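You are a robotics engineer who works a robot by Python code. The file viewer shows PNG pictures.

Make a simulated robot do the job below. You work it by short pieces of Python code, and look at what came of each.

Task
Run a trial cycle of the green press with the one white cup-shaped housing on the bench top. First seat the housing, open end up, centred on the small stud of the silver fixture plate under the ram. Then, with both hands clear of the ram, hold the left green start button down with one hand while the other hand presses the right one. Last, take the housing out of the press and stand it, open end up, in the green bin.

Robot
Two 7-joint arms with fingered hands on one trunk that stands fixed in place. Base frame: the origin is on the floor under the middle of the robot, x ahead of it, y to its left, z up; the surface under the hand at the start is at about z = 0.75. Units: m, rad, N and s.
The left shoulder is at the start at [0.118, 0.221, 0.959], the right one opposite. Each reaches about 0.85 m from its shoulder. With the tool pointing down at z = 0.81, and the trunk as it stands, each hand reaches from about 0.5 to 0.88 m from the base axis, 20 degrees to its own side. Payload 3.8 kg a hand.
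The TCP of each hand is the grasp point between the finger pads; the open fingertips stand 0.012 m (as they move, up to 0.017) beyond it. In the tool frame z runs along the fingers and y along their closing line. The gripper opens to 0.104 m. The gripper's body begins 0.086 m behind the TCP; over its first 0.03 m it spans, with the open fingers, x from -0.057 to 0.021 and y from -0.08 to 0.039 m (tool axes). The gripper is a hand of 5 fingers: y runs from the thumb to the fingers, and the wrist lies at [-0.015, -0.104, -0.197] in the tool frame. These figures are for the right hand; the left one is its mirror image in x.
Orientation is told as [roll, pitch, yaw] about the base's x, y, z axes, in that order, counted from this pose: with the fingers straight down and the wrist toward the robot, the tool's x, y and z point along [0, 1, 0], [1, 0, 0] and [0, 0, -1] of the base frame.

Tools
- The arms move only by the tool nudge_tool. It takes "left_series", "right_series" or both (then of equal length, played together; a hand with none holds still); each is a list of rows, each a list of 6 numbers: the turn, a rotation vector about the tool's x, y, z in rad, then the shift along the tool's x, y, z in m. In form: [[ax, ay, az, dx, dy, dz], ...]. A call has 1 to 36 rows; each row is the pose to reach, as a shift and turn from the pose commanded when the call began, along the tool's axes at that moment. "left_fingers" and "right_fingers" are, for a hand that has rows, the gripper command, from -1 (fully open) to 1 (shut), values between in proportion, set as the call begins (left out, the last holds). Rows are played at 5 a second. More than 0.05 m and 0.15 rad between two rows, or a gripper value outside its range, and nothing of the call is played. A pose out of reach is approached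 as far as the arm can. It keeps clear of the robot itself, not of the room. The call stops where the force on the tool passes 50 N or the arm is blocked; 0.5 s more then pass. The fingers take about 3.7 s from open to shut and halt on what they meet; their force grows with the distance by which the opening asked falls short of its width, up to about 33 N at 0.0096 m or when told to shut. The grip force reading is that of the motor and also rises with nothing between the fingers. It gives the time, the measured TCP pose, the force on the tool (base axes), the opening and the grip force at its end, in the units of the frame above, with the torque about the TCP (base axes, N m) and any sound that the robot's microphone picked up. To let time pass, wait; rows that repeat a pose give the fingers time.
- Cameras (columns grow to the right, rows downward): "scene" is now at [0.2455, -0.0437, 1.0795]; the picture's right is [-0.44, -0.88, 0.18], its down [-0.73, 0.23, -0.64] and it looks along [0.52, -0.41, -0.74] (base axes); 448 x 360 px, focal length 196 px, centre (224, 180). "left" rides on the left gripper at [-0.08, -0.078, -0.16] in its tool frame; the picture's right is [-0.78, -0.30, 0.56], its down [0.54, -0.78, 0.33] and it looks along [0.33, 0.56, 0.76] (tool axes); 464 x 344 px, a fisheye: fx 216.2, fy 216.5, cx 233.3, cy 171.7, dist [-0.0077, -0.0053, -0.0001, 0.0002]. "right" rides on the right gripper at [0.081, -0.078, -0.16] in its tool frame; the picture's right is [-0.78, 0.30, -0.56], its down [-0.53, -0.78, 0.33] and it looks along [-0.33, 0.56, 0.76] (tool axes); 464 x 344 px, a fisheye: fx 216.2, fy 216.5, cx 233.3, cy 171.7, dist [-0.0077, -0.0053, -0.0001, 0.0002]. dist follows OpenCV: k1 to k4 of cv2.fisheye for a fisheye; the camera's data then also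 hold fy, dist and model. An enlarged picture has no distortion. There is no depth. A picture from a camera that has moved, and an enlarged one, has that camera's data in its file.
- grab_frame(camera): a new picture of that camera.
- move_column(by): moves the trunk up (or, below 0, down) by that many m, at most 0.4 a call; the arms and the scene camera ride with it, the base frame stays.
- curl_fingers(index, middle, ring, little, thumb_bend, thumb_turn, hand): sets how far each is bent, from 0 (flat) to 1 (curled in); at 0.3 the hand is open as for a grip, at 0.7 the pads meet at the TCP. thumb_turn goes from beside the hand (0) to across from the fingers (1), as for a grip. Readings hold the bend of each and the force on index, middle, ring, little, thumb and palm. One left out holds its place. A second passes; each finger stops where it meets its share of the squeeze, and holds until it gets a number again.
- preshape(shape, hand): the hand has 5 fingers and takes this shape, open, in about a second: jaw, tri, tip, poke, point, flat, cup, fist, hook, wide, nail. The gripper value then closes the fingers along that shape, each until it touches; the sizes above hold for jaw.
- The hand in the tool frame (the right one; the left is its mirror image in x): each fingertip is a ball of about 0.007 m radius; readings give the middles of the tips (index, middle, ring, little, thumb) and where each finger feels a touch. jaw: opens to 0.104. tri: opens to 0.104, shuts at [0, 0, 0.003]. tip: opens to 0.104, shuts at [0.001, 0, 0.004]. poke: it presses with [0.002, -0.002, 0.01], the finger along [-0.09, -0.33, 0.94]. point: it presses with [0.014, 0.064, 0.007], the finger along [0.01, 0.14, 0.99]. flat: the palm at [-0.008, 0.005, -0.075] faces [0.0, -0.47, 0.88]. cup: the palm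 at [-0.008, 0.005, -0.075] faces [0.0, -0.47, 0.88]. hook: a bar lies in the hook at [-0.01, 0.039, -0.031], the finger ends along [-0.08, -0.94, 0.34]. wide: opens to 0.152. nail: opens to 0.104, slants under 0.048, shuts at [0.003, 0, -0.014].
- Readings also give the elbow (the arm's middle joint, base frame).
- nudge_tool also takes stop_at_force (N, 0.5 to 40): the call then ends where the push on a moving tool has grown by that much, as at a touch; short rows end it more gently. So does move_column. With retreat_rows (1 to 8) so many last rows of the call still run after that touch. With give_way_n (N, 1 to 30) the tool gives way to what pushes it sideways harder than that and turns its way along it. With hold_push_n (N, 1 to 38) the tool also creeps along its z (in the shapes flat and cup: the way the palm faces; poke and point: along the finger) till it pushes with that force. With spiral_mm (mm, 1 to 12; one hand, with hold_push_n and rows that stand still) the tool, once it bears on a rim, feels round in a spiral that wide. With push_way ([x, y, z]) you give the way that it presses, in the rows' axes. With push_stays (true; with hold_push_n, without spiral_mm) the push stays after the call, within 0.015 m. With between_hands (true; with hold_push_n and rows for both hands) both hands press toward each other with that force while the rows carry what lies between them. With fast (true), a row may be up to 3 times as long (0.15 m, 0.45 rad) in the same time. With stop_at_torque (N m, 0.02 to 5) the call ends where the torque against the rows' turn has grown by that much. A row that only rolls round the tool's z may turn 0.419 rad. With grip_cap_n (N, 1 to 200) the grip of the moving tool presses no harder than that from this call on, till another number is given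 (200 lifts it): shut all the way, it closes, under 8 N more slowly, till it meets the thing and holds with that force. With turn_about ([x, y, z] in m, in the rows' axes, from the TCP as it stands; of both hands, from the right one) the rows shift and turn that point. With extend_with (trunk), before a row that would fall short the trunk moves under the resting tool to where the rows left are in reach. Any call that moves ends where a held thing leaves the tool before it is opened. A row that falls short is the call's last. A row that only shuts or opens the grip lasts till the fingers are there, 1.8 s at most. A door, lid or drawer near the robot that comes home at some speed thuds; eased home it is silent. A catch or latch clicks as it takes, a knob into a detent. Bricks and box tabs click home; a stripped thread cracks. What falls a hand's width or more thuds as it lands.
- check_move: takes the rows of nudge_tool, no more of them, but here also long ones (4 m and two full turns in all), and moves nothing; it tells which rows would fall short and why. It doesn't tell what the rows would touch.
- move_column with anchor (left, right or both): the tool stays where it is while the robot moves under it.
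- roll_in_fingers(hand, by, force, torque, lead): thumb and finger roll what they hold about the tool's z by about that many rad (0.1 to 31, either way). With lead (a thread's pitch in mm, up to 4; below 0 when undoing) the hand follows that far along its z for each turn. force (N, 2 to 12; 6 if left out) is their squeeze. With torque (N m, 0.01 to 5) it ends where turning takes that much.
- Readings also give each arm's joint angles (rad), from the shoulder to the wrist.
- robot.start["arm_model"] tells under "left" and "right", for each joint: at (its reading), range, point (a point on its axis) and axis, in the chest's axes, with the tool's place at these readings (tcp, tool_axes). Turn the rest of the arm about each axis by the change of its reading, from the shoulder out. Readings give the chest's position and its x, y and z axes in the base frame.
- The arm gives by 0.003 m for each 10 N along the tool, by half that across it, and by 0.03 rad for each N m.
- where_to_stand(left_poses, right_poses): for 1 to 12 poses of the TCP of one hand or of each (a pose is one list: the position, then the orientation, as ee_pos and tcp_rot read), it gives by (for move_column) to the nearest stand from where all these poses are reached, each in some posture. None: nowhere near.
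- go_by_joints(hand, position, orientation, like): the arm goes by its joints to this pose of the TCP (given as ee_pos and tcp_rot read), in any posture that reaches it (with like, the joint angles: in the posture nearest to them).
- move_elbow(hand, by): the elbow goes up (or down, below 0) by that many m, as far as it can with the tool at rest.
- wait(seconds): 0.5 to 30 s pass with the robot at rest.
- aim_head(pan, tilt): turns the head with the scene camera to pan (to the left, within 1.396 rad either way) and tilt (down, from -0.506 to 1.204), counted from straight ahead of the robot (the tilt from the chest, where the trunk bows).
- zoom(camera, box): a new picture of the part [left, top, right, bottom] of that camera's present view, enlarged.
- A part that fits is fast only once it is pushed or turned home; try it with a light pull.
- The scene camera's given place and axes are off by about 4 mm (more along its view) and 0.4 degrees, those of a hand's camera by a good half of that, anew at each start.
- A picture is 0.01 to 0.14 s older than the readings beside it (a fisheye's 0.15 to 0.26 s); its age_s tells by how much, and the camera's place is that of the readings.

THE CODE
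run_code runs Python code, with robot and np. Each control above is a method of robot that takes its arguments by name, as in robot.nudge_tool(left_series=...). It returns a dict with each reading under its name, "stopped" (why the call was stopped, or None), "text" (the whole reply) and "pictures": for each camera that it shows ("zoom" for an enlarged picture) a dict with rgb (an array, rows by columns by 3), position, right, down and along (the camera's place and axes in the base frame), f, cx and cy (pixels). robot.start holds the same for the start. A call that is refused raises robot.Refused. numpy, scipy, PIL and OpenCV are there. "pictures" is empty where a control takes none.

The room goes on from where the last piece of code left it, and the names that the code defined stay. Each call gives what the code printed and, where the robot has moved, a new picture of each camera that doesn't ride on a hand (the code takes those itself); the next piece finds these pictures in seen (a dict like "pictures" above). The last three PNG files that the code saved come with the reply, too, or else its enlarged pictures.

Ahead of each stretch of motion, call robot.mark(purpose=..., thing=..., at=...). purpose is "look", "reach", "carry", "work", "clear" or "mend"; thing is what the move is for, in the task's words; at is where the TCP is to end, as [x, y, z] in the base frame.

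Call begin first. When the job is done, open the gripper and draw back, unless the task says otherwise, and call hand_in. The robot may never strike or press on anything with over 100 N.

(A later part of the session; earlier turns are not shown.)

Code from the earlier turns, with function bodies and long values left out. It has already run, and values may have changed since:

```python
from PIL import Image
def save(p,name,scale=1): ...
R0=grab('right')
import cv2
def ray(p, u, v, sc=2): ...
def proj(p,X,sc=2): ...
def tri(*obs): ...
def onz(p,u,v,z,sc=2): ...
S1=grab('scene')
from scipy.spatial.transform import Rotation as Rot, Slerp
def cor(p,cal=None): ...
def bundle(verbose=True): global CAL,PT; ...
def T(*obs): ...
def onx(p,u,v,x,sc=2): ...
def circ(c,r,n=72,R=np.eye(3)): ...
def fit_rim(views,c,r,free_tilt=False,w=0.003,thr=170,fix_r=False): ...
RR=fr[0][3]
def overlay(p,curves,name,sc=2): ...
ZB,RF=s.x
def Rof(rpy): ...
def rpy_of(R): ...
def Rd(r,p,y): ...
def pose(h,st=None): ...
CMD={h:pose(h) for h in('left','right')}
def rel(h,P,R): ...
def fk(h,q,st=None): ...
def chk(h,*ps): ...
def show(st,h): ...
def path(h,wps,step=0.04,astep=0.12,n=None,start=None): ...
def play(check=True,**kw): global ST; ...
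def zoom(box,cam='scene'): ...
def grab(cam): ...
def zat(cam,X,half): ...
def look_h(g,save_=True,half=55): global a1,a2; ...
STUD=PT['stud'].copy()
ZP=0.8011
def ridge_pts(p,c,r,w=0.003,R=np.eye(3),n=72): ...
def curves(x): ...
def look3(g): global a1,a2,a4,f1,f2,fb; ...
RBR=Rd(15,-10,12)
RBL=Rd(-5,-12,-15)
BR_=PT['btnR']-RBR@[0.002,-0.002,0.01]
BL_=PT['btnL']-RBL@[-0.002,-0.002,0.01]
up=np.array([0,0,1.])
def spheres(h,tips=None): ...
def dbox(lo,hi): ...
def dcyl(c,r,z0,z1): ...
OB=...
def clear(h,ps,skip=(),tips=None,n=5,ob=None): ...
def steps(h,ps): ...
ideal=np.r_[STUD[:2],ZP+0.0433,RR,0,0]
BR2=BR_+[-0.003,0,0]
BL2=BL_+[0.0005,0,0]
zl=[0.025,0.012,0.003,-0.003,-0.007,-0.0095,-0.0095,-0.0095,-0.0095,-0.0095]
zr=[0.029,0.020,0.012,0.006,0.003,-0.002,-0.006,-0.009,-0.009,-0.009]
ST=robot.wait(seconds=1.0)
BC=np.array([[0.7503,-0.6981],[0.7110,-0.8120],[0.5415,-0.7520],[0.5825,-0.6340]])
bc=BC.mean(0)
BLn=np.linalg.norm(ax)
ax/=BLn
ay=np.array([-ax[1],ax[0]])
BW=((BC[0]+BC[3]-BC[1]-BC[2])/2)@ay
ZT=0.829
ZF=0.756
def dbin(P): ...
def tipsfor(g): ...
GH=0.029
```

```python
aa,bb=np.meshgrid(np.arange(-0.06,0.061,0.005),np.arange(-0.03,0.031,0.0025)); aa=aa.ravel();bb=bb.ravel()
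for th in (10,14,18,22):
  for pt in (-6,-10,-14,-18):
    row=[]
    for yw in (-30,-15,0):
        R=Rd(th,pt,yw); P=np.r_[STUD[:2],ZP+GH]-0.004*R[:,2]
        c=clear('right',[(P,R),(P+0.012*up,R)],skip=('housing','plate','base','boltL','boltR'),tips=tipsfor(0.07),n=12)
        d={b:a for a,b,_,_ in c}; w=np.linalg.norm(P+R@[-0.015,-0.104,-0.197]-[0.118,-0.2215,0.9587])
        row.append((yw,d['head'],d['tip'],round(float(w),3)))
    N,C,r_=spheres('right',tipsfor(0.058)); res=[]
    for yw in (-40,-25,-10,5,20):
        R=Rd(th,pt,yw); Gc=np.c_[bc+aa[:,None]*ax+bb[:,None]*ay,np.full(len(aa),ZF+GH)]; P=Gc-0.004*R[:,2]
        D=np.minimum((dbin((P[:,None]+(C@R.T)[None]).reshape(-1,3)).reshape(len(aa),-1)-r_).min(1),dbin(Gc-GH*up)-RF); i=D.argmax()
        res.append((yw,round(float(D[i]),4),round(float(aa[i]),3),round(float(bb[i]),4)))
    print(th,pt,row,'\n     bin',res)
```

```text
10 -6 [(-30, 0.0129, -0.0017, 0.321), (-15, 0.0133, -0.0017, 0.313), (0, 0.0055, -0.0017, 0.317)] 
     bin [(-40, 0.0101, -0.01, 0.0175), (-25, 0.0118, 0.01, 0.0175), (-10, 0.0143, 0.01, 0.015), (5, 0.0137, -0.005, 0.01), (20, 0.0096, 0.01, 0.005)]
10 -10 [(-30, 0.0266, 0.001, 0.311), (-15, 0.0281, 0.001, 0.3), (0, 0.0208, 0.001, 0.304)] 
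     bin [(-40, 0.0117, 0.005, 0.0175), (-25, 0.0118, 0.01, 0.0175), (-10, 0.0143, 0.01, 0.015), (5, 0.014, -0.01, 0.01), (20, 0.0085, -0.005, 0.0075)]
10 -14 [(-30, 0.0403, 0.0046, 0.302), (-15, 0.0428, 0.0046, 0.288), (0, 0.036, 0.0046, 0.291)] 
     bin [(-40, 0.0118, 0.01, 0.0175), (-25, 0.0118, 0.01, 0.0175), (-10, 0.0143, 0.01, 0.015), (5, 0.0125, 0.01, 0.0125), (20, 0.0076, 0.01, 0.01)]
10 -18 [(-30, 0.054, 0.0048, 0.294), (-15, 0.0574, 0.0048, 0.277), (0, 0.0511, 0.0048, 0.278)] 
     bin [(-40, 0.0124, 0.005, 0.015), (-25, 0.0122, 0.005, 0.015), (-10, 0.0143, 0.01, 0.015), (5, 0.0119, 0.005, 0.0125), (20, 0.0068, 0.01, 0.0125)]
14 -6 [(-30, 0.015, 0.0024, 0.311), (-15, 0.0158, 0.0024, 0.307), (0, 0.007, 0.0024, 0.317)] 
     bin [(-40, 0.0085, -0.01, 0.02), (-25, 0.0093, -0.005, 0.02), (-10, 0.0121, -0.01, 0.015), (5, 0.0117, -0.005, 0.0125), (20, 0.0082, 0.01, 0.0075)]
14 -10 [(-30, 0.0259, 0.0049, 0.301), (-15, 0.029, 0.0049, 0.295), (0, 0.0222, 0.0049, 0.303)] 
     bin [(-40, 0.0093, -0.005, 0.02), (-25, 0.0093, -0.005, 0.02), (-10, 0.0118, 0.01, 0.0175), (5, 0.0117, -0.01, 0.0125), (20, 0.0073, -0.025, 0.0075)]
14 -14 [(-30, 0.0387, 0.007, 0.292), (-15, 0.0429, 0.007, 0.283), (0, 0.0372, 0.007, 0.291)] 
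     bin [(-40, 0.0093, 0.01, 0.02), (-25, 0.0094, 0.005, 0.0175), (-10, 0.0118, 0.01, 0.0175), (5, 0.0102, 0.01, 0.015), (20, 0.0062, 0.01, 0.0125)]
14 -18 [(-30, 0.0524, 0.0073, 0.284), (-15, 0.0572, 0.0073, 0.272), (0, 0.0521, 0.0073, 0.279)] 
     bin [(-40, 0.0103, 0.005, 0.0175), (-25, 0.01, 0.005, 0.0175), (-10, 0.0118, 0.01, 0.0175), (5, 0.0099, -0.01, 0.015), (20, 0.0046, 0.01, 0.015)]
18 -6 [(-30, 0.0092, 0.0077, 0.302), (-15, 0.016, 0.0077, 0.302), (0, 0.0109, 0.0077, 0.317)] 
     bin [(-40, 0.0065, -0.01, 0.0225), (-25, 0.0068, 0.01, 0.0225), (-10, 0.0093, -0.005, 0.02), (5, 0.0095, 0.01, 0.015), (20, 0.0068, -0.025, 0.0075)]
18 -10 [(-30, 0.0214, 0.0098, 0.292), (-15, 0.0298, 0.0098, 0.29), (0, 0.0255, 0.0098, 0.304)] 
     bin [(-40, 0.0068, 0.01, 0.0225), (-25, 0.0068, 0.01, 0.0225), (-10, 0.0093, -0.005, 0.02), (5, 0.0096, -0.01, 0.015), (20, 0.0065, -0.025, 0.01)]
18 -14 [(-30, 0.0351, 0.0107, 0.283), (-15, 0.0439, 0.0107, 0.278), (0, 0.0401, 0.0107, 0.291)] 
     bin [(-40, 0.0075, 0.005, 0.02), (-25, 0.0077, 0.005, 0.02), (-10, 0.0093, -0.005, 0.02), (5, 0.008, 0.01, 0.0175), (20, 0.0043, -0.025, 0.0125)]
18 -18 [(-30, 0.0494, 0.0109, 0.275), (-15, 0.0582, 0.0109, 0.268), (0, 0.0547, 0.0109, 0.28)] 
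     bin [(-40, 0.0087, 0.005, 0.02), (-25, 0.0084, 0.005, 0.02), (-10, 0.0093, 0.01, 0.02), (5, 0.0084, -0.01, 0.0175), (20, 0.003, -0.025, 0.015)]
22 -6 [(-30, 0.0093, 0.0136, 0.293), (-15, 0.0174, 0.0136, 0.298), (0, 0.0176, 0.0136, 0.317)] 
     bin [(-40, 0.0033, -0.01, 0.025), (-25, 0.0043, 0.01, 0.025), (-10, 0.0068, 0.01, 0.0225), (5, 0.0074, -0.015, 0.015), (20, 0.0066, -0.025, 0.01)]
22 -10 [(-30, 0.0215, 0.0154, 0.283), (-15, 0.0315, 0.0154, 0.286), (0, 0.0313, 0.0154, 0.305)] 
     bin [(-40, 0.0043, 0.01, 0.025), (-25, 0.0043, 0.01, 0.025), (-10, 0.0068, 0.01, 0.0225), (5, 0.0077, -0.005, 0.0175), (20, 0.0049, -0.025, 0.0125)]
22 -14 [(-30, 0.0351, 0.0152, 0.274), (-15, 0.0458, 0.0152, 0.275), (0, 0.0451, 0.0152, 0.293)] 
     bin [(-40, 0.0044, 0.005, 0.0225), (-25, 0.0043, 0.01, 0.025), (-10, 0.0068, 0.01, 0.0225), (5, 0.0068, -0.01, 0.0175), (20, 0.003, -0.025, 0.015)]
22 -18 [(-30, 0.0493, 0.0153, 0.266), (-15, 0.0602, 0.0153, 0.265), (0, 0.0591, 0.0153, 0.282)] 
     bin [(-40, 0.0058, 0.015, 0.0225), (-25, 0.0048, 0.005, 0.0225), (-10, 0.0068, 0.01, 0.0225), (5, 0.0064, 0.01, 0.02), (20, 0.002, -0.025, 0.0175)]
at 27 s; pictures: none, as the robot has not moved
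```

```python
OB['tip']=dcyl(STUD,0.0052,0.9487,1.06)
RG2=Rd(18,-9,-15); G2=np.array([0.5545,-0.1538,ZP+0.028]); PG3=G2-0.004*RG2[:,2]
PRE2=np.array([0.522,-0.262,0.862])
psR=path('right',[(BR2+0.03*up,RBR),(PRE2,Rd(17,-9,-6))],n=6)
LREST=(np.array([0.48,0.06,0.92]),RBL)
psL=path('left',[(BL2+0.06*up,RBL),LREST],n=6)
print(clear('right',psR[1:]),clear('left',psL[1:]),clear('right',psR[-1:],tips=tipsfor(0.104)),steps('right',psR),steps('left',psL),sep='\n')
robot.mark(purpose='clear',thing='green start buttons',at=PRE2.tolist())
if play(right=psR,left=psL):
    ST=robot.preshape(shape='jaw',hand='left')
    robot.mark(purpose='reach',thing='white cup-shaped housing',at=PG3.tolist())
    ST=robot.preshape(shape='tri',hand='right'); show(ST,'right')
def ovs(p,h,name,sc=2):
    N,C,r_=spheres(h); p_,R_=pose(h); X=p_+C@R_.T; q=cor(p)
    im=Image.fromarray(p['rgb']).resize((p['rgb'].shape[1]*sc,p['rgb'].shape[0]*sc),Image.LANCZOS); m=np.zeros((im.height,im.width),np.uint8)
    for x,r0 in zip(X,r_):
        d=x-q['position']; d/=np.linalg.norm(d); e1=np.cross(d,[0,0,1]);e1/=np.linalg.norm(e1); Rr=np.stack([e1,np.cross(d,e1),d],1)
        cv2.fillPoly(m,[proj(q,circ(x,r0,24,Rr),sc).astype(np.int32)],255)
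    a=np.array(im); cs,_=cv2.findContours(m,cv2.RETR_LIST,cv2.CHAIN_APPROX_NONE); cv2.drawContours(a,cs,-1,(255,255,0),1); Image.fromarray(a).save(name)
ovs(zat('scene',pose('right')[0]+[-0.02,-0.01,0.07],70),'right','a.png'); ovs(grab('right'),'right','b.png')
a1=zat('scene',ideal[:3]-[0,0,0.03],36); a2=zat('right',ideal[:3],45); overlay(a2,curves(ideal),'c.png'); print(fit_rim([a1,a2],ideal[:3],RR,True,fix_r=True,w=0.0025))
```

```text
[(0.0171, 'btnR', 'index', 0), (0.0326, 'boxR', 'index', 0), (0.0459, 'base', 'index', 0), (0.052, 'head', 'cam', 4), (0.0526, 'cbox', 'wrist', 4)]
[(0.0235, 'btnL', 'index', 0), (0.0393, 'boxL', 'index', 0), (0.05, 'tray', 'index', 0), (0.0598, 'base', 'index', 0), (0.0839, 'bench', 'index', 0)]
[(0.0455, 'btnR', 'thumb', 0), (0.0468, 'boxR', 'thumb', 0), (0.0494, 'base', 'thumb', 0), (0.052, 'head', 'cam', 0), (0.0526, 'cbox', 'wrist', 0)]
[0.0182 0.0867]
[0.0347 0.    ]
left rows 6 err [-0.0014  0.0003  0.    ] [-0.0039 -0.0006  0.003 ]
t 28.3 stopped None
  left_ee_pos [0.4786, 0.0603, 0.92]
  left_tcp_rot [-0.091, -0.211, -0.258]
  left_contact_force [-0.4, 0.5, 0.0]
  left_torque [-0.02, -0.01, 0.0]
  left_finger_gap 0.0
  left_gripper_force 0.0
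  left_shape poke
  left_bend [0.71, 0.93, 0.95, 0.96, 1.0, 1.0]
  left_finger forces [0.0, 0.0, 0.1, 0.0, 0.1, 0.0]
  left_fingertips [[-0.0019, 0.0008, 0.0026], [0.0088, -0.0046, -0.0469], [0.0247, -0.0067, -0.0544], [0.0375, -0.009, -0.0608], [-0.0053, -0.0025, -0.041]]
  left_joint angles [2.161, 0.958, -1.255, 2.405, 1.227, -1.419, 1.246]
  left_elbow [0.3059, 0.4445, 1.003]
  left joints allow a turn about the tool's z of [4.014, -2.094]
  right joints allow a turn about the tool's z of [2.094, -3.665]
  chest position [0.081, -0.0011, 0.9725]
  chest axes [[0.9228, 0.0001, -0.3852], [0.0, 1.0, 0.0002], [0.3852, -0.0002, 0.9228]]
right rows 6 err [-0.0004 -0.0015  0.002 ] [ 0.0006 -0.006  -0.0011]
t 28.3 stopped None
  right_ee_pos [0.5216, -0.2635, 0.864]
  right_tcp_rot [0.298, -0.163, -0.106]
  right_contact_force [0.2, 1.0, -1.0]
  right_torque [-0.01, 0.02, -0.04]
  right_finger_gap 0.0001
  right_gripper_force 0.1
  right_shape poke
  right_bend [0.71, 0.93, 0.95, 0.96, 1.0, 1.0]
  right_finger forces [0.1, 0.0, 0.0, 0.1, 0.0, 0.1]
  right_fingertips [[0.003, -0.0007, 0.0022], [-0.009, -0.0039, -0.0471], [-0.0252, -0.0067, -0.0547], [-0.0369, -0.0076, -0.0607], [0.0064, -0.0029, -0.0406]]
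  right_joint angles [-0.653, 1.489, 1.314, 2.374, 1.276, -1.051, 1.004]
  right_elbow [0.1261, -0.5116, 0.9541]
  left joints allow a turn about the tool's z of [4.014, -2.094]
  right joints allow a turn about the tool's z of [2.094, -3.665]
  chest position [0.081, -0.0011, 0.9725]
  chest axes [[0.9228, 0.0001, -0.3852], [0.0, 1.0, 0.0002], [0.3852, -0.0002, 0.9228]]
t 30.3 stopped None
  right_ee_pos [0.5216, -0.2635, 0.8637]
  right_tcp_rot [0.298, -0.163, -0.104]
  right_contact_force [0.3, -0.1, 0.2]
  right_torque [0.03, -0.02, 0.01]
  right_finger_gap 0.0957
  right_gripper_force 0.1
  right_shape tri
  right_bend [0.33, 0.34, 0.95, 0.96, 0.33, 0.97]
  right_finger forces [0.1, 0.0, 0.1, 0.0, 0.0, 0.0]
  right_fingertips [[0.0067, 0.0538, 0.0045], [-0.0092, 0.0548, 0.004], [-0.0252, -0.0067, -0.0547], [-0.0369, -0.0076, -0.0607], [-0.0001, -0.0561, 0.0021]]
  right_joint angles [-0.653, 1.489, 1.314, 2.372, 1.276, -1.049, 1.002]
  right_elbow [0.1261, -0.5116, 0.9541]
  chest position [0.0809, -0.0009, 0.9725]
  chest axes [[0.9229, 0.0, -0.3851], [0.0, 1.0, 0.0], [0.3851, 0.0, 0.9229]]
(array([ 0.5551, -0.1539,  0.8445,  0.0207,  0.0076, -0.0078]), 144, np.float64(0.15304105571845375))
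at 33 s; pictures: scene, a.png, b.png, c.png
```

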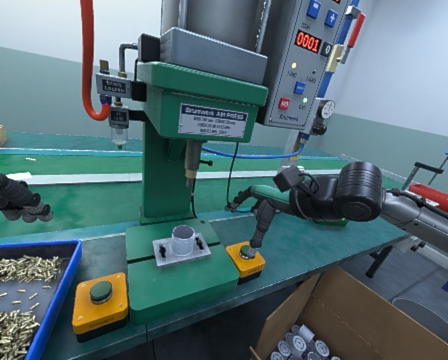

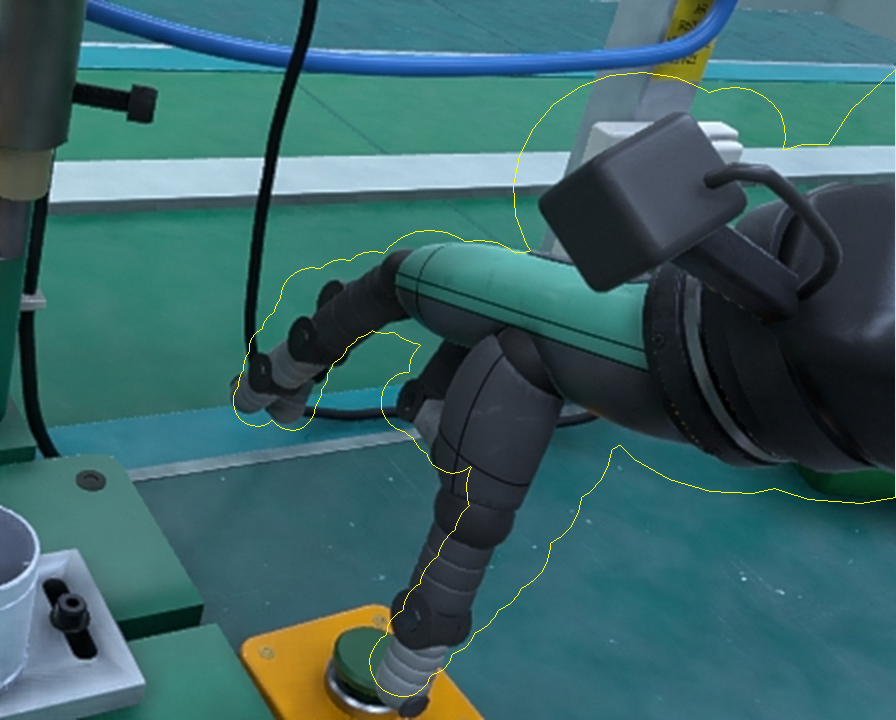

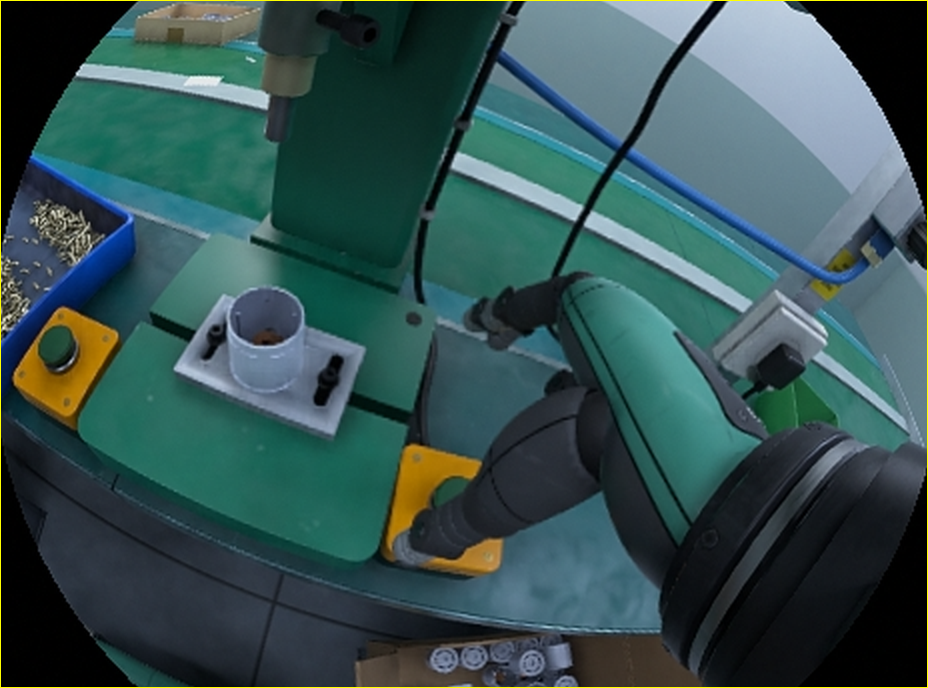

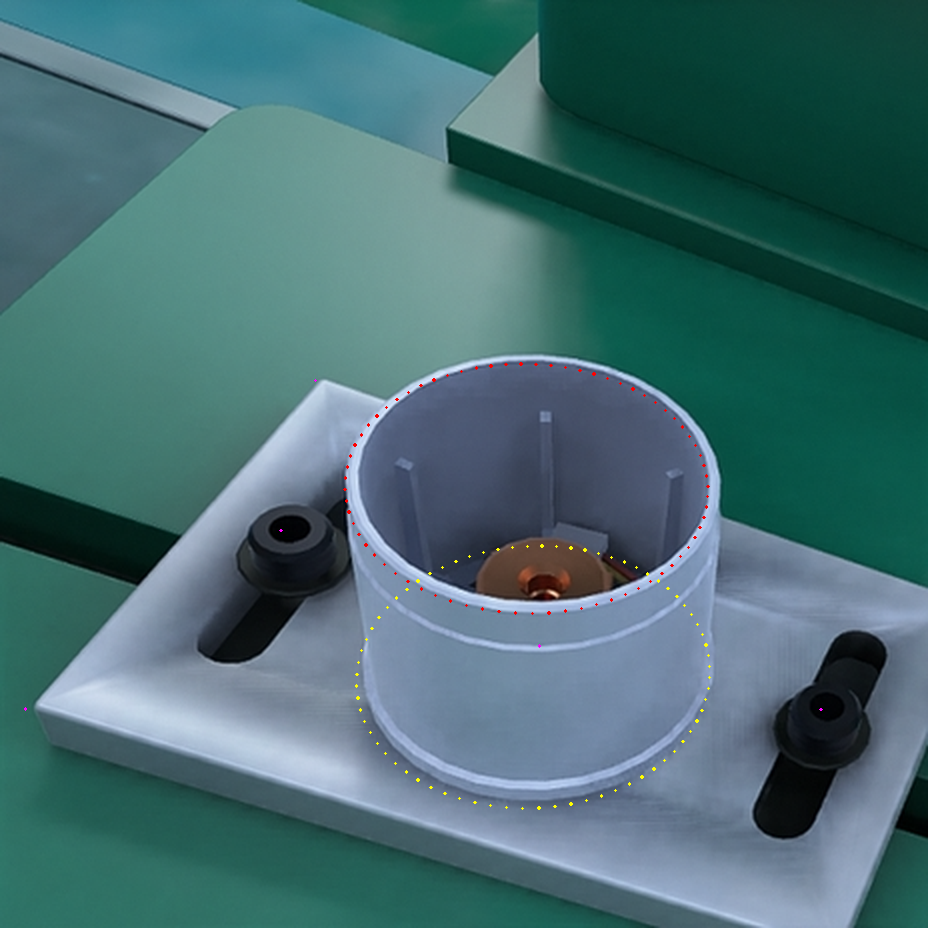

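```python
G2=np.array([0.5548,-0.1538,ZP+0.028]); PG3=G2-0.004*RG2[:,2]+0.0015*RG2[:,1]
side=np.array([-0.259,-0.966,0])
ps=path('right',[(PG3+0.05*side+0.008*up,RG2),(PG3,RG2)],step=0.022)
for q in ps: print(q[0])
print(clear('right',ps,tips=tipsfor(0.075)))
robot.mark(purpose='reach',thing='white cup-shaped housing',at=PG3.tolist())
play(right=ps,right_fingers=-0.42)
p_,R_=pose('right'); print(p_+np.array(ST['right_fingertips'])@R_.T)
save(zat('scene',PG3+[0,-0.02,0.07],70),'a.png',2); save(grab('right'),'b.png',2); save(zat('left',PG3+[0,-0.02,0.07],60),'c.png',2)
```

```text
[ 0.524  -0.2562  0.86  ]
[ 0.528  -0.2447  0.856 ]
[ 0.5338 -0.2272  0.8504]
[ 0.5395 -0.2095  0.8453]
[ 0.545  -0.1916  0.8406]
[ 0.5503 -0.1735  0.8365]
[ 0.5537 -0.1613  0.8341]
[ 0.5553 -0.1552  0.8331]
[(0.0113, 'housing', 'thumb', 7), (0.0163, 'plate', 'thumb', 7), (0.019, 'tip', 'palm', 7), (0.0226, 'base', 'thumb', 7), (0.0305, 'boltR', 'middle', 5)]
right rows 8 err [ 0.0005  0.0004 -0.0011] [0.0011 0.0008 0.0009]
t 36.1 stopped None
  right_ee_pos [0.5558, -0.1548, 0.832]
  right_tcp_rot [0.315, -0.156, -0.261]
  right_contact_force [-0.1, 0.8, 0.6]
  right_torque [0.04, -0.02, -0.02]
  right_finger_gap 0.0724
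  right_gripper_force 0.0
  right_shape tri
  right_bend [0.42, 0.42, 0.95, 0.96, 0.43, 0.99]
  right_finger forces [0.0, 0.0, 0.1, 0.0, 0.1, 0.0]
  right_fingertips [[0.0091, 0.0441, 0.0041], [-0.0089, 0.0441, 0.0044], [-0.0252, -0.0067, -0.0547], [-0.0369, -0.0076, -0.0607], [0.0004, -0.045, 0.0033]]
  right_joint angles [-0.784, 1.957, 1.311, 2.354, 0.944, -1.185, 1.669]
  right_elbow [0.2498, -0.481, 1.0008]
  right joints allow a turn about the tool's z of [1.745, -4.189]
  chest position [0.0823, -0.0008, 0.9732]
  chest axes [[0.9224, 0.0, -0.3863], [0.0, 1.0, 0.0], [0.3863, 0.0, 0.9224]]
[[ 0.6006 -0.1565  0.8378]
 [ 0.5971 -0.1732  0.832 ]
 [ 0.5322 -0.1908  0.8746]
 [ 0.5277 -0.2031  0.8765]
 [ 0.5137 -0.1421  0.822 ]]
at 38 s; pictures: scene, a.png, b.png, c.png
```

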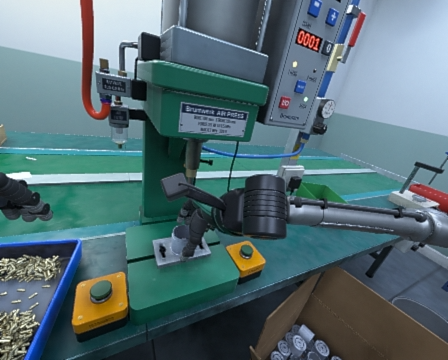

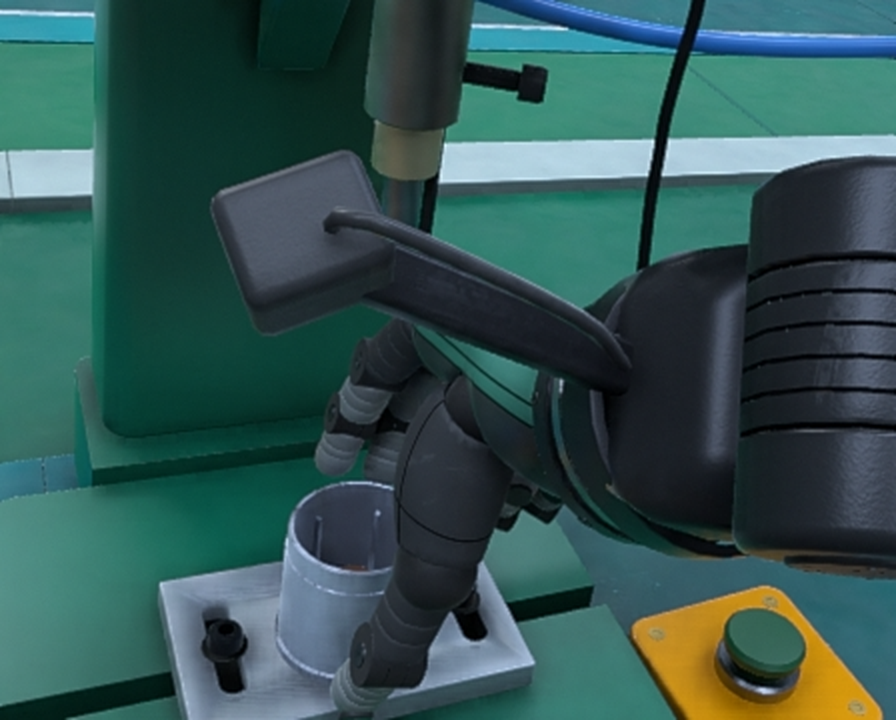

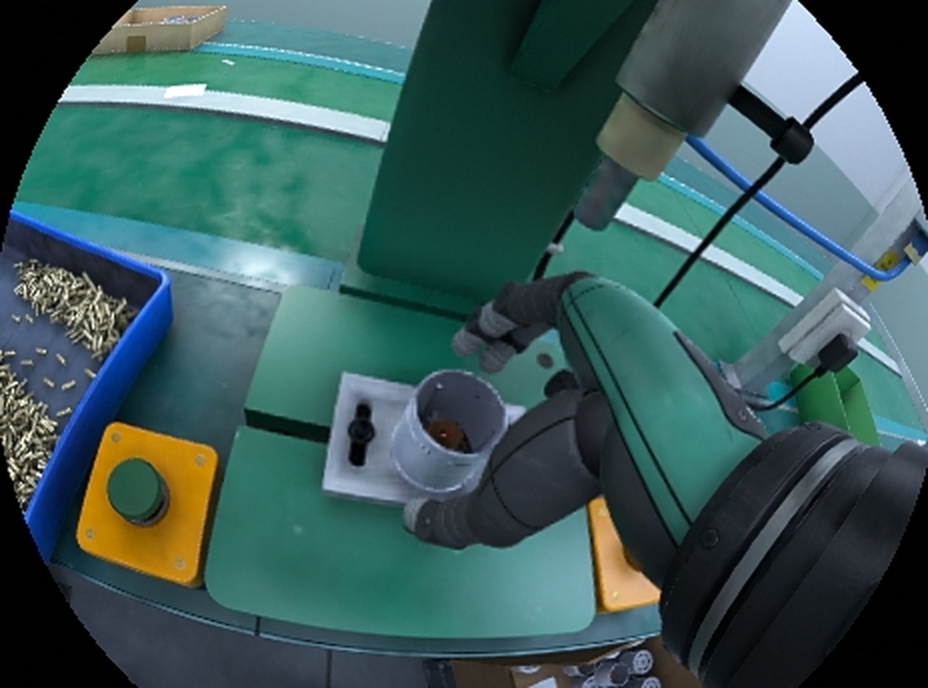

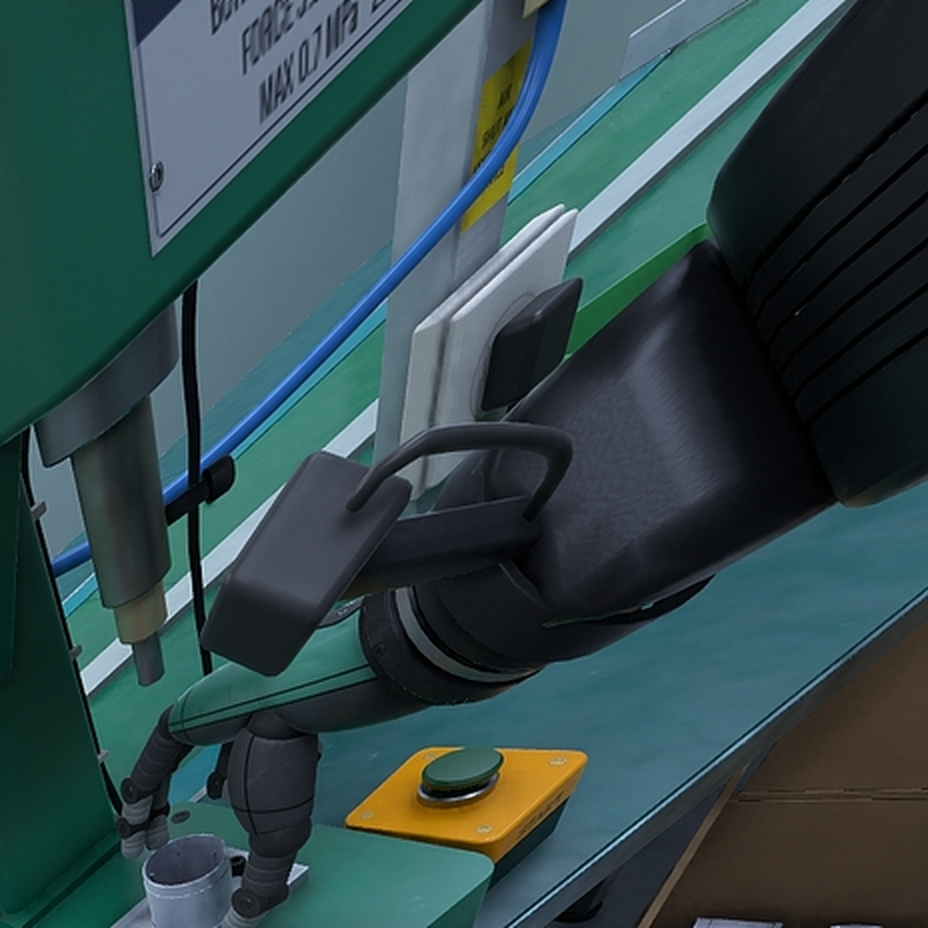

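```python
PG4=PG3+[-0.0003,-0.0006,0]
play(right=[(PG4,RG2)]*9,right_fingers=1,grip_cap_n=12)
def inhand(g):
    global a2
    a2=zat('right',g-[0,0,0.01],60); f=fit_rim([a2],g,RR,True,fix_r=True,w=0.0025); print(f)
    overlay(a2,curves(f[0])[:2],'a.png'); x=f[0]; n=Rot.from_rotvec([x[4],x[5],0]).as_matrix()[:,2]; p_,R_=pose('right')
    return R_.T@(x[:3]-p_),R_.T@n
rim_t,n_t=inhand(np.array([0.555,-0.1539,0.8445])); print(rim_t,n_t)
```

```text
right rows 9 err [ 0.0006  0.0009 -0.001 ] [0.0011 0.0008 0.0019]
t 44.3 stopped None
  right_ee_pos [0.5556, -0.1549, 0.8321]
  right_tcp_rot [0.315, -0.156, -0.26]
  right_contact_force [-0.6, -0.1, 0.9]
  right_mean force [-0.19, -0.13, 0.31]
  right_torque [0.01, 0.01, -0.03]
  right_finger_gap 0.036
  right_gripper_force 11.5
  right_shape tri
  right_bend [0.56, 0.58, 1.0, 1.0, 0.55, 1.0]
  right_finger forces [5.5, 4.7, 0.0, 0.1, 10.6, 0.0]
  right_fingertips [[0.009, 0.0248, 0.0044], [-0.0095, 0.023, 0.0037], [-0.0242, -0.0046, -0.0655], [-0.0379, -0.0055, -0.071], [0.0004, -0.0272, 0.0032]]
  right_touch [[0.0085, 0.0204, 0.0019], [-0.0077, 0.0193, 0.0042], None, None, [0.0008, -0.0229, 0.0039]]
  right_joint angles [-0.784, 1.955, 1.311, 2.356, 0.946, -1.183, 1.667]
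  right_elbow [0.2494, -0.4814, 1.0019]
  right joints allow a turn about the tool's z of [1.745, -4.189]
  chest position [0.0823, -0.0008, 0.9732]
  chest axes [[0.9224, 0.0, -0.3863], [0.0, 1.0, 0.0], [0.3863, 0.0, 0.9224]]
(array([ 0.5556, -0.1545,  0.8439,  0.0207,  0.0032, -0.0238]), 69, np.float64(0.06945758629601366))
[ 0.004   0.0018 -0.011 ] [ 0.2983  0.1334 -0.9451]
at 45 s; pictures: scene, a.png
```

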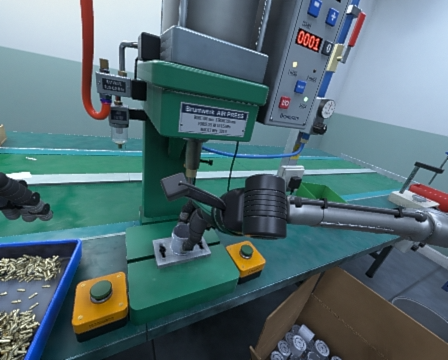

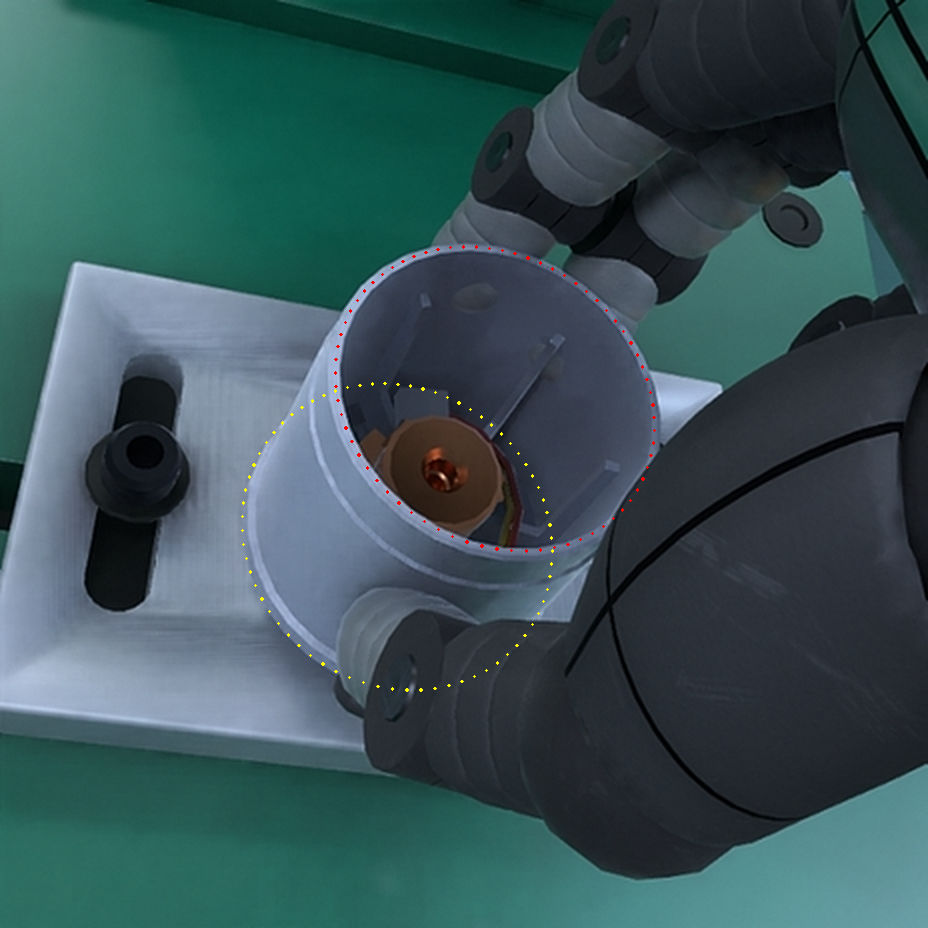

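```python
cs=np.array([(710,430),(700,490),(688,540),(683,590),(690,625),(720,636),(790,637)],float)
cr=np.array([(398,0),(380,45),(360,95),(350,130),(352,170),(380,205),(410,238),(445,262)],float)
crd=np.array([np.interp(np.linspace(0,7,141),np.arange(8),cr[:,i]) for i in(0,1)]).T
S1c,R0c=cor(S1),cor(R0); cable=[]
for u,v in cs:
    b=min((tri((S1c,u,v,3),(R0c,*q)) for q in crd),key=lambda t:t[1][0]); print(b); cable.append(b[0])
print('plug',T((S1,886,552,3),(R0,494,226)),'knob',T((S1,962,390,3),(R0,597,152)),'gauge',T((S1,985,328,3),(R0,638,118)))
cab=np.concatenate([np.linspace(a,b,12) for a,b in zip(cable,cable[1:])])
OB['cablehang']=lambda P: np.linalg.norm(P[:,None]-cab[None],axis=2).min(1)-0.004
OB['post']=dbox([0.655,-0.595,0.75],[0.72,-0.50,1.6]); OB['plug']=dbox([0.625,-0.575,0.84],[0.66,-0.52,0.92]); OB['reg']=dbox([0.59,-0.59,1.02],[0.68,-0.51,1.5])
OB['bin']=lambda P: np.where((abs((P[:,:2]-bc)@ax)<BLn/2+0.03)&(abs((P[:,:2]-bc)@ay)<BW/2+0.03),dbin(P),1.0)
RBIN=Rd(18,-8,-10); foot2=rim_t-0.0433*n_t
FB=np.r_[bc-0.005*ax+0.017*ay,ZF]; PB=FB-RBIN@foot2; print(PB)
ABV=PB+[-0.003,0,0.098]
pc,Rc=CMD['right']
lift=[(pc+0.004*up,Rc),(pc+0.010*up,Rc)]
ps=lift+path('right',[(pc+[-0.001,-0.002,0.024],Rc),([0.515,-0.25,0.868],Rc),([0.505,-0.45,0.885],RBIN),([0.53,-0.64,0.895],RBIN),(ABV,RBIN)],start=lift[-1],step=0.04)
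for q in ps: print(q[0],q[0]+q[1]@foot2)
print(clear('right',ps,skip=('housing',),n=8),steps('right',ps))
print(chk('right',*ps,(PB-0.006*up,RBIN))['text'])
```

```text
(array([ 0.6698, -0.3043,  1.0016]), array([0.0003, 0.0003]))
(array([ 0.6757, -0.3109,  0.9455]), array([0.0002, 0.0002]))
(array([ 0.6857, -0.3158,  0.8913]), array([0.0004, 0.0004]))
(array([ 0.6952, -0.3284,  0.8301]), array([0.0006, 0.0006]))
(array([ 0.7015, -0.3509,  0.7805]), array([0.0001, 0.0001]))
(array([ 0.7017, -0.3938,  0.7605]), array([0.0002, 0.0002]))
(array([ 0.6652, -0.4601,  0.7754]), array([0.0001, 0.0001]))
plug (array([ 0.6541, -0.5455,  0.8857]), array([0.0027, 0.0027])) knob (array([ 0.6371, -0.5479,  1.0621]), array([0.0006, 0.0006])) gauge (array([ 0.6368, -0.546 ,  1.1181]), array([0.0001, 0.0001]))
[ 0.647  -0.7071  0.7875]
[ 0.555  -0.1558  0.8371] [ 0.5561 -0.1553  0.8057]
[ 0.555  -0.1558  0.8431] [ 0.5561 -0.1553  0.8117]
[ 0.5517 -0.1634  0.8523] [ 0.5528 -0.1629  0.8209]
[ 0.5421 -0.186   0.8598] [ 0.5432 -0.1854  0.8283]
[ 0.5282 -0.2216  0.8645] [ 0.5293 -0.221   0.8331]
[ 0.5194 -0.2589  0.8683] [ 0.5205 -0.2583  0.8369]
[ 0.5141 -0.2969  0.8719] [ 0.515  -0.2963  0.8404]
[ 0.5108 -0.3352  0.8752] [ 0.5117 -0.3346  0.8438]
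[ 0.5091 -0.3736  0.8785] [ 0.5098 -0.3729  0.847 ]
[ 0.5086 -0.412   0.8815] [ 0.5092 -0.4113  0.85  ]
[ 0.5094 -0.4504  0.8842] [ 0.51   -0.4497  0.8528]
[ 0.5117 -0.4888  0.8868] [ 0.5122 -0.4881  0.8553]
[ 0.5153 -0.5272  0.889 ] [ 0.5158 -0.5264  0.8576]
[ 0.5214 -0.5652  0.8909] [ 0.5219 -0.5644  0.8595]
[ 0.535  -0.6011  0.8917] [ 0.5355 -0.6004  0.8603]
[ 0.5558 -0.6335  0.8913] [ 0.5563 -0.6328  0.8599]
[ 0.5819 -0.6618  0.89  ] [ 0.5825 -0.661   0.8586]
[ 0.6118 -0.6861  0.888 ] [ 0.6123 -0.6854  0.8566]
[ 0.633  -0.7004  0.8864] [ 0.6335 -0.6997  0.8549]
[ 0.644  -0.7071  0.8855] [ 0.6445 -0.7063  0.854 ]
[(0.0119, 'tip', 'palm', 1), (0.0197, 'collar', 'palm', 2), (0.0199, 'plate', 'thumb', 0), (0.0228, 'head', 'cam', 2), (0.0256, 'boltR', 'middle', 0), (0.0294, 'base', 'thumb', 0), (0.0321, 'boltL', 'thumb', 0), (0.0321, 'screw', 'palm', 3)] [0.0386 0.0164]
right hand would fall short: row 18, 19, 20, 21 (row 18: the arm is stretched; short by 0.012 m and 0.0 rad; no clear posture reaches the last pose from here; it does with the tool turned by [-0.401, -0.279, -0.157] rad about the base axes; with extend_with the robot looks for a place from which the rows are in reach)
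right fingertips at the last pose, as now bent (base frame): [[0.673, -0.702, 0.785], [0.669, -0.719, 0.779], [0.628, -0.749, 0.836], [0.623, -0.761, 0.837], [0.621, -0.702, 0.776]]
at 47 s; pictures: scene
```

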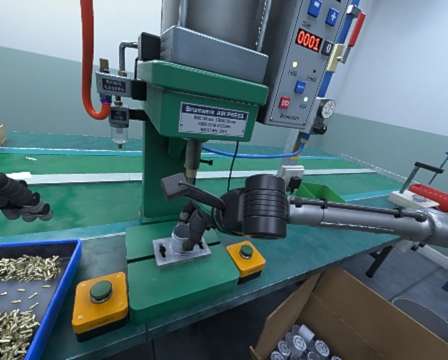

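```python
p_,R_=pose('right'); c0=p_+R_@[0,0,-0.035]
h1=zat('scene',c0,42); h2=zat('left',c0,36); h3=zat('right',c0,95)
save(h1,'a.png',2);save(h2,'b.png',2);save(h3,'c.png',2)
for yw in (-30,-40,-50,-60,-75,-90):
    for a in (-0.025,0.0):
        R=Rd(18,-8,yw); P=np.r_[bc+a*ax+0.02*ay,ZF]-R@foot2
        t=chk('right',([0.515,-0.25,0.868],Rc),([0.51,-0.5,0.885],Rd(18,-8,(yw-15)/2)),(P+0.1*up,R),(P-0.008*up,R))['text']
        print(yw,a,round(np.linalg.norm(P+R@[-0.015,-0.104,-0.197]-[0.118,-0.2215,0.9587]),3),t.split('\n')[0][:150])
```

```text
-30 -0.025 0.599 every row is in reach
-30 0.0 0.62 right hand would fall short: row 3 (row 3: the arm is stretched; short by 0.006 m and 0.0 rad; another posture of the arm reaches the last pose; with 
-40 -0.025 0.579 every row is in reach
-40 0.0 0.601 every row is in reach
-50 -0.025 0.564 every row is in reach
-50 0.0 0.586 every row is in reach
-60 -0.025 0.554 every row is in reach
-60 0.0 0.577 every row is in reach
-75 -0.025 0.549 every row is in reach
-75 0.0 0.572 every row is in reach
-90 -0.025 0.557 every row is in reach
-90 0.0 0.58 every row is in reach
at 55 s; pictures: scene, a.png, b.png, c.png
```

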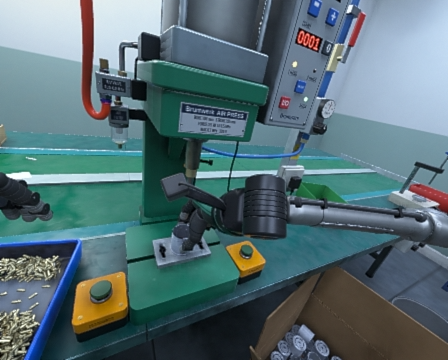

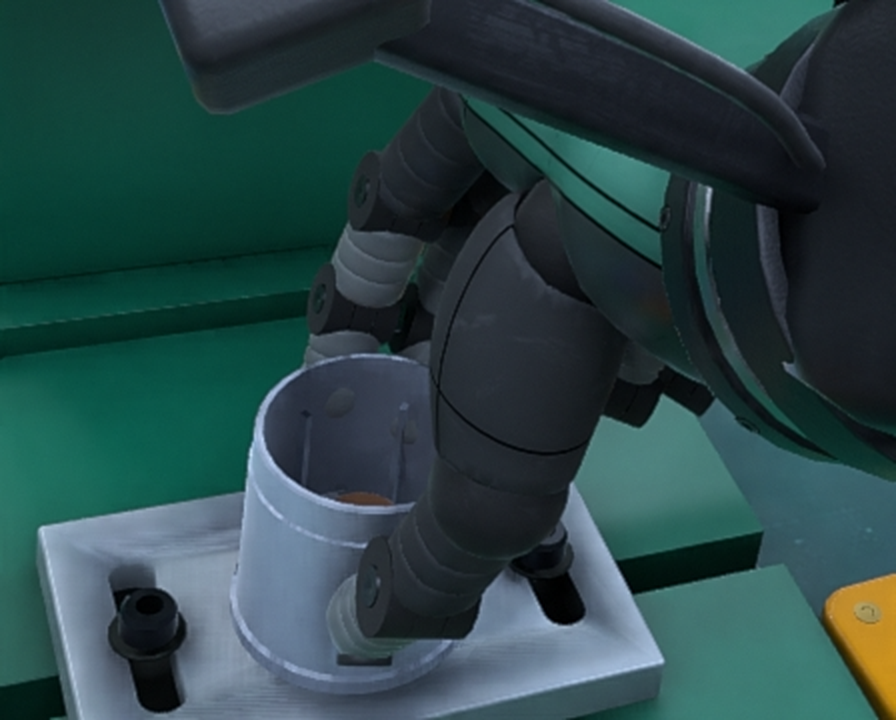

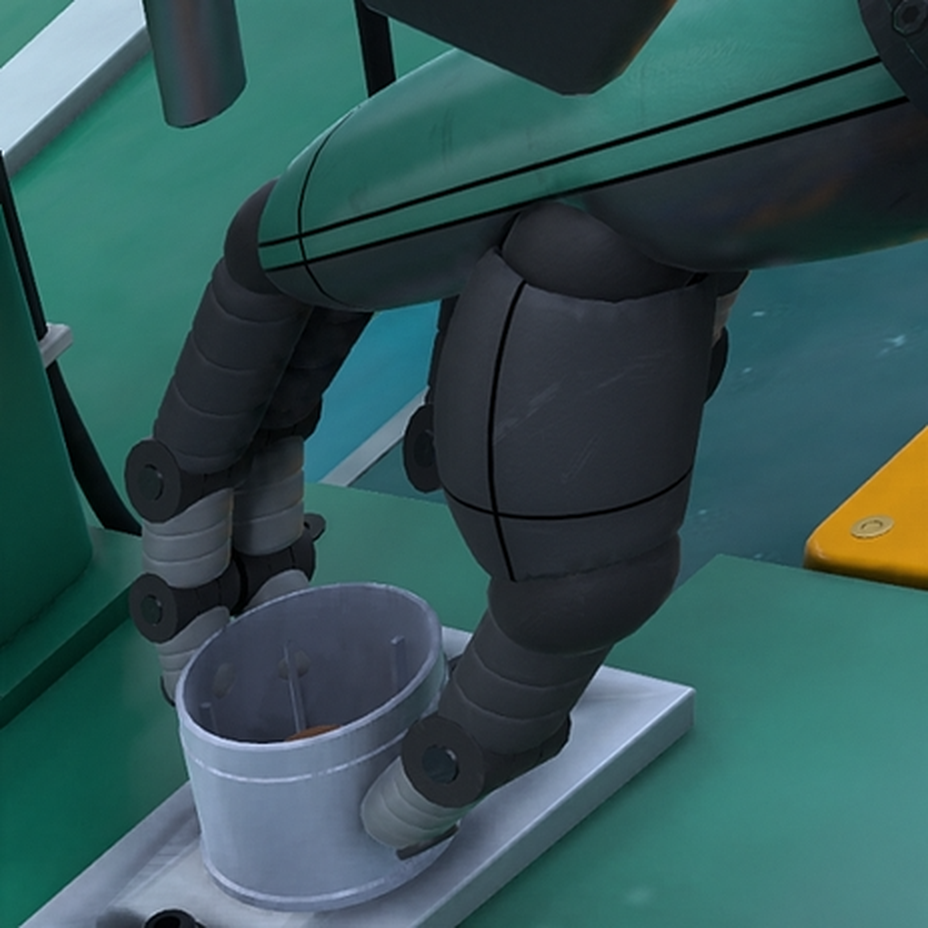

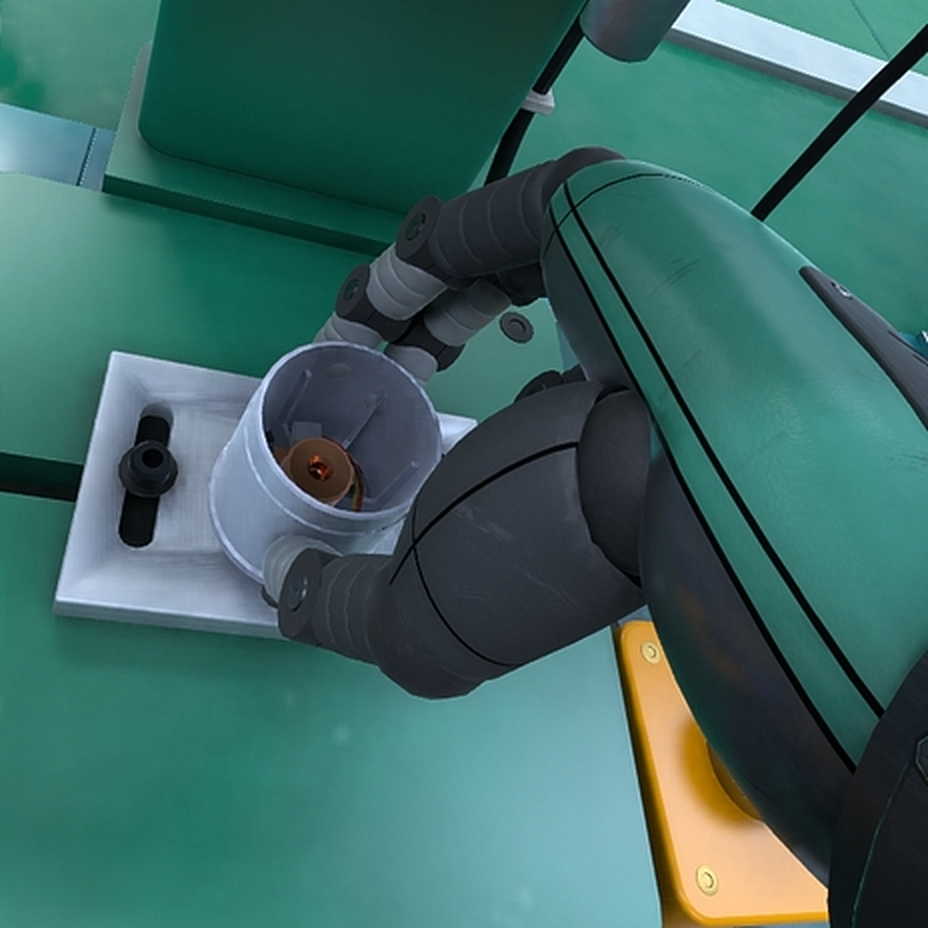

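```python
tl=lambda X: R_.T@(X-p_)
for nm,o in dict(iPIP=[(h1,362,189),(h2,150,481),(h3,416,227)],iDIP=[(h1,318,299),(h2,150,607),(h3,351,289)],tIP=[(h1,371,588),(h2,440,764),(h3,294,593)],tMCP=[(h1,497,495),(h2,585,575),(h3,435,625)],tcross=[(h1,439,388),(h2,494,513),(h3,414,543)],kn=[(h2,302,233),(h3,575,211)]).items():
    X,e=T(*o); print(nm,tl(X),e)
```

```text
iPIP [ 0.017   0.0383 -0.0347] [0.0003 0.0002 0.0004]
iDIP [ 0.0154  0.0325 -0.01  ] [0.     0.0003 0.0003]
tIP [ 0.0072 -0.0378 -0.0172] [0.0001 0.0003 0.0003]
tMCP [ 0.0001 -0.0422 -0.052 ] [0.0006 0.0005 0.0004]
tcross [ 0.0175 -0.0383 -0.067 ] [0.0001 0.0003 0.0003]
kn [ 0.0183  0.0128 -0.0871] [0.0004 0.0004]
at 55 s; pictures: none, as the robot has not moved
```

```python
def spheres(h,tips=None):
    m=np.array([1 if h=='right' else -1,1,1.]); tips=np.array(tips if tips is not None else ST[h+'_fingertips'])*m
    S=[('cam',[0.084,-0.083,-0.167],0.019),('cable',[0.09,-0.097,-0.186],0.006),('wrist',[-0.015,-0.104,-0.197],0.055),('flange',[-0.015,-0.072,-0.153],0.04),('flange',[-0.015,-0.058,-0.134],0.036)]
    for x in (0.007,-0.017,-0.042):
        for y,z in ((0.016,-0.083),(0.0,-0.092),(-0.016,-0.102),(-0.035,-0.113)): S.append(('palm',[x,y,z],0.016))
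    for i,(nm,x) in enumerate(zip(('index','middle','ring','little'),(0.012,-0.009,-0.029,-0.047))):
        mc=np.array([x,0.022 if i<3 else 0.014,-0.08 if i<3 else -0.082]); t=tips[i]; curled=t[2]<-0.035
        pip=np.array([(x+t[0])/2,0.02 if i<3 else 0.014,-0.035 if i<3 else -0.045]) if curled else np.array([(x+t[0])/2,0.0383+0.5*(t[1]-0.0248),-0.036])
        dip=np.array([t[0],-0.004,-0.04 if i<3 else -0.049]) if curled else (pip*0.37+t*0.63)+[0,0.003,0]
        for a,b in((mc,pip),(pip,dip),(dip,t)):
            for s in (0,0.33,0.66,1): S.append((nm,a+(b-a)*s,0.0105 if a is mc else 0.009))
    d=tips[4][1]+0.0272; tb=np.array([0.002,-0.037,-0.095]); tm=np.array([0,-0.042+0.4*d,-0.048]); ti=np.array([0,-0.038+0.75*d,-0.017])
    for s,r0 in zip(np.linspace(0,1,4),(0.016,0.018,0.017,0.013)): S.append(('thumb',tb+(tm-tb)*s,r0))
    for a,b,r0 in((tm,ti,0.0115),(ti,tips[4],0.009)):
        for s in (0.5,1): S.append(('thumb',a+(b-a)*s,r0))
    return [s[0] for s in S],np.array([s[1] for s in S])*m,np.array([s[2] for s in S])
def bestfit(R,gap=0.056,amax=0.06):
    N,C,r_=spheres('right',tipsfor(gap)); Fc=np.c_[bc+aa[:,None]*ax+bb[:,None]*ay,np.full(len(aa),ZF)]; P=Fc-R@foot2
    Dh=dbin((P[:,None]+(C@R.T)[None]).reshape(-1,3)).reshape(len(aa),-1)-r_
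    w=np.linalg.norm(P+R@[-0.015,-0.104,-0.197]-[0.118,-0.2215,0.9587],axis=1)
    D=np.minimum(Dh.min(1),dbin(Fc)-RF)-(w>0.6)-0.01*abs(aa); i=D.argmax()
    return round(float(D[i]),4),round(float(aa[i]),3),round(float(bb[i]),4),N[Dh[i].argmin()],round(float(w[i]),3)
aa,bb=np.meshgrid(np.arange(-0.05,0.051,0.005),np.arange(-0.02,0.031,0.001)); aa=aa.ravel();bb=bb.ravel()
for yw in range(-25,-115,-10): print(yw,bestfit(Rd(18,-8,yw)),bestfit(Rd(15,-8,yw)))
```

```text
-25 (-0.0086, -0.03, 0.03, 'thumb', 0.6) (-0.0033, -0.025, 0.028, 'thumb', 0.599)
-35 (0.0062, -0.01, 0.023, 'thumb', 0.6) (0.0109, -0.01, 0.018, 'thumb', 0.599)
-45 (0.01, -0.0, 0.019, 'little', 0.594) (0.0115, -0.0, 0.017, 'thumb', 0.593)
-55 (0.0091, -0.0, 0.014, 'thumb', 0.583) (0.01, -0.0, 0.011, 'little', 0.586)
-65 (0.0082, -0.0, 0.008, 'thumb', 0.579) (0.0093, -0.0, 0.005, 'little', 0.583)
-75 (0.0074, -0.0, 0.002, 'middle', 0.579) (0.0077, -0.0, 0.001, 'thumb', 0.585)
-85 (0.0051, -0.0, 0.0, 'thumb', 0.583) (0.0051, -0.0, -0.001, 'thumb', 0.591)
-95 (0.0032, -0.0, -0.003, 'middle', 0.593) (0.0031, -0.005, -0.004, 'thumb', 0.598)
-105 (0.0013, -0.01, -0.006, 'middle', 0.598) (0.0013, -0.02, -0.006, 'thumb', 0.599)
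at 55 s; pictures: none, as the robot has not moved
```

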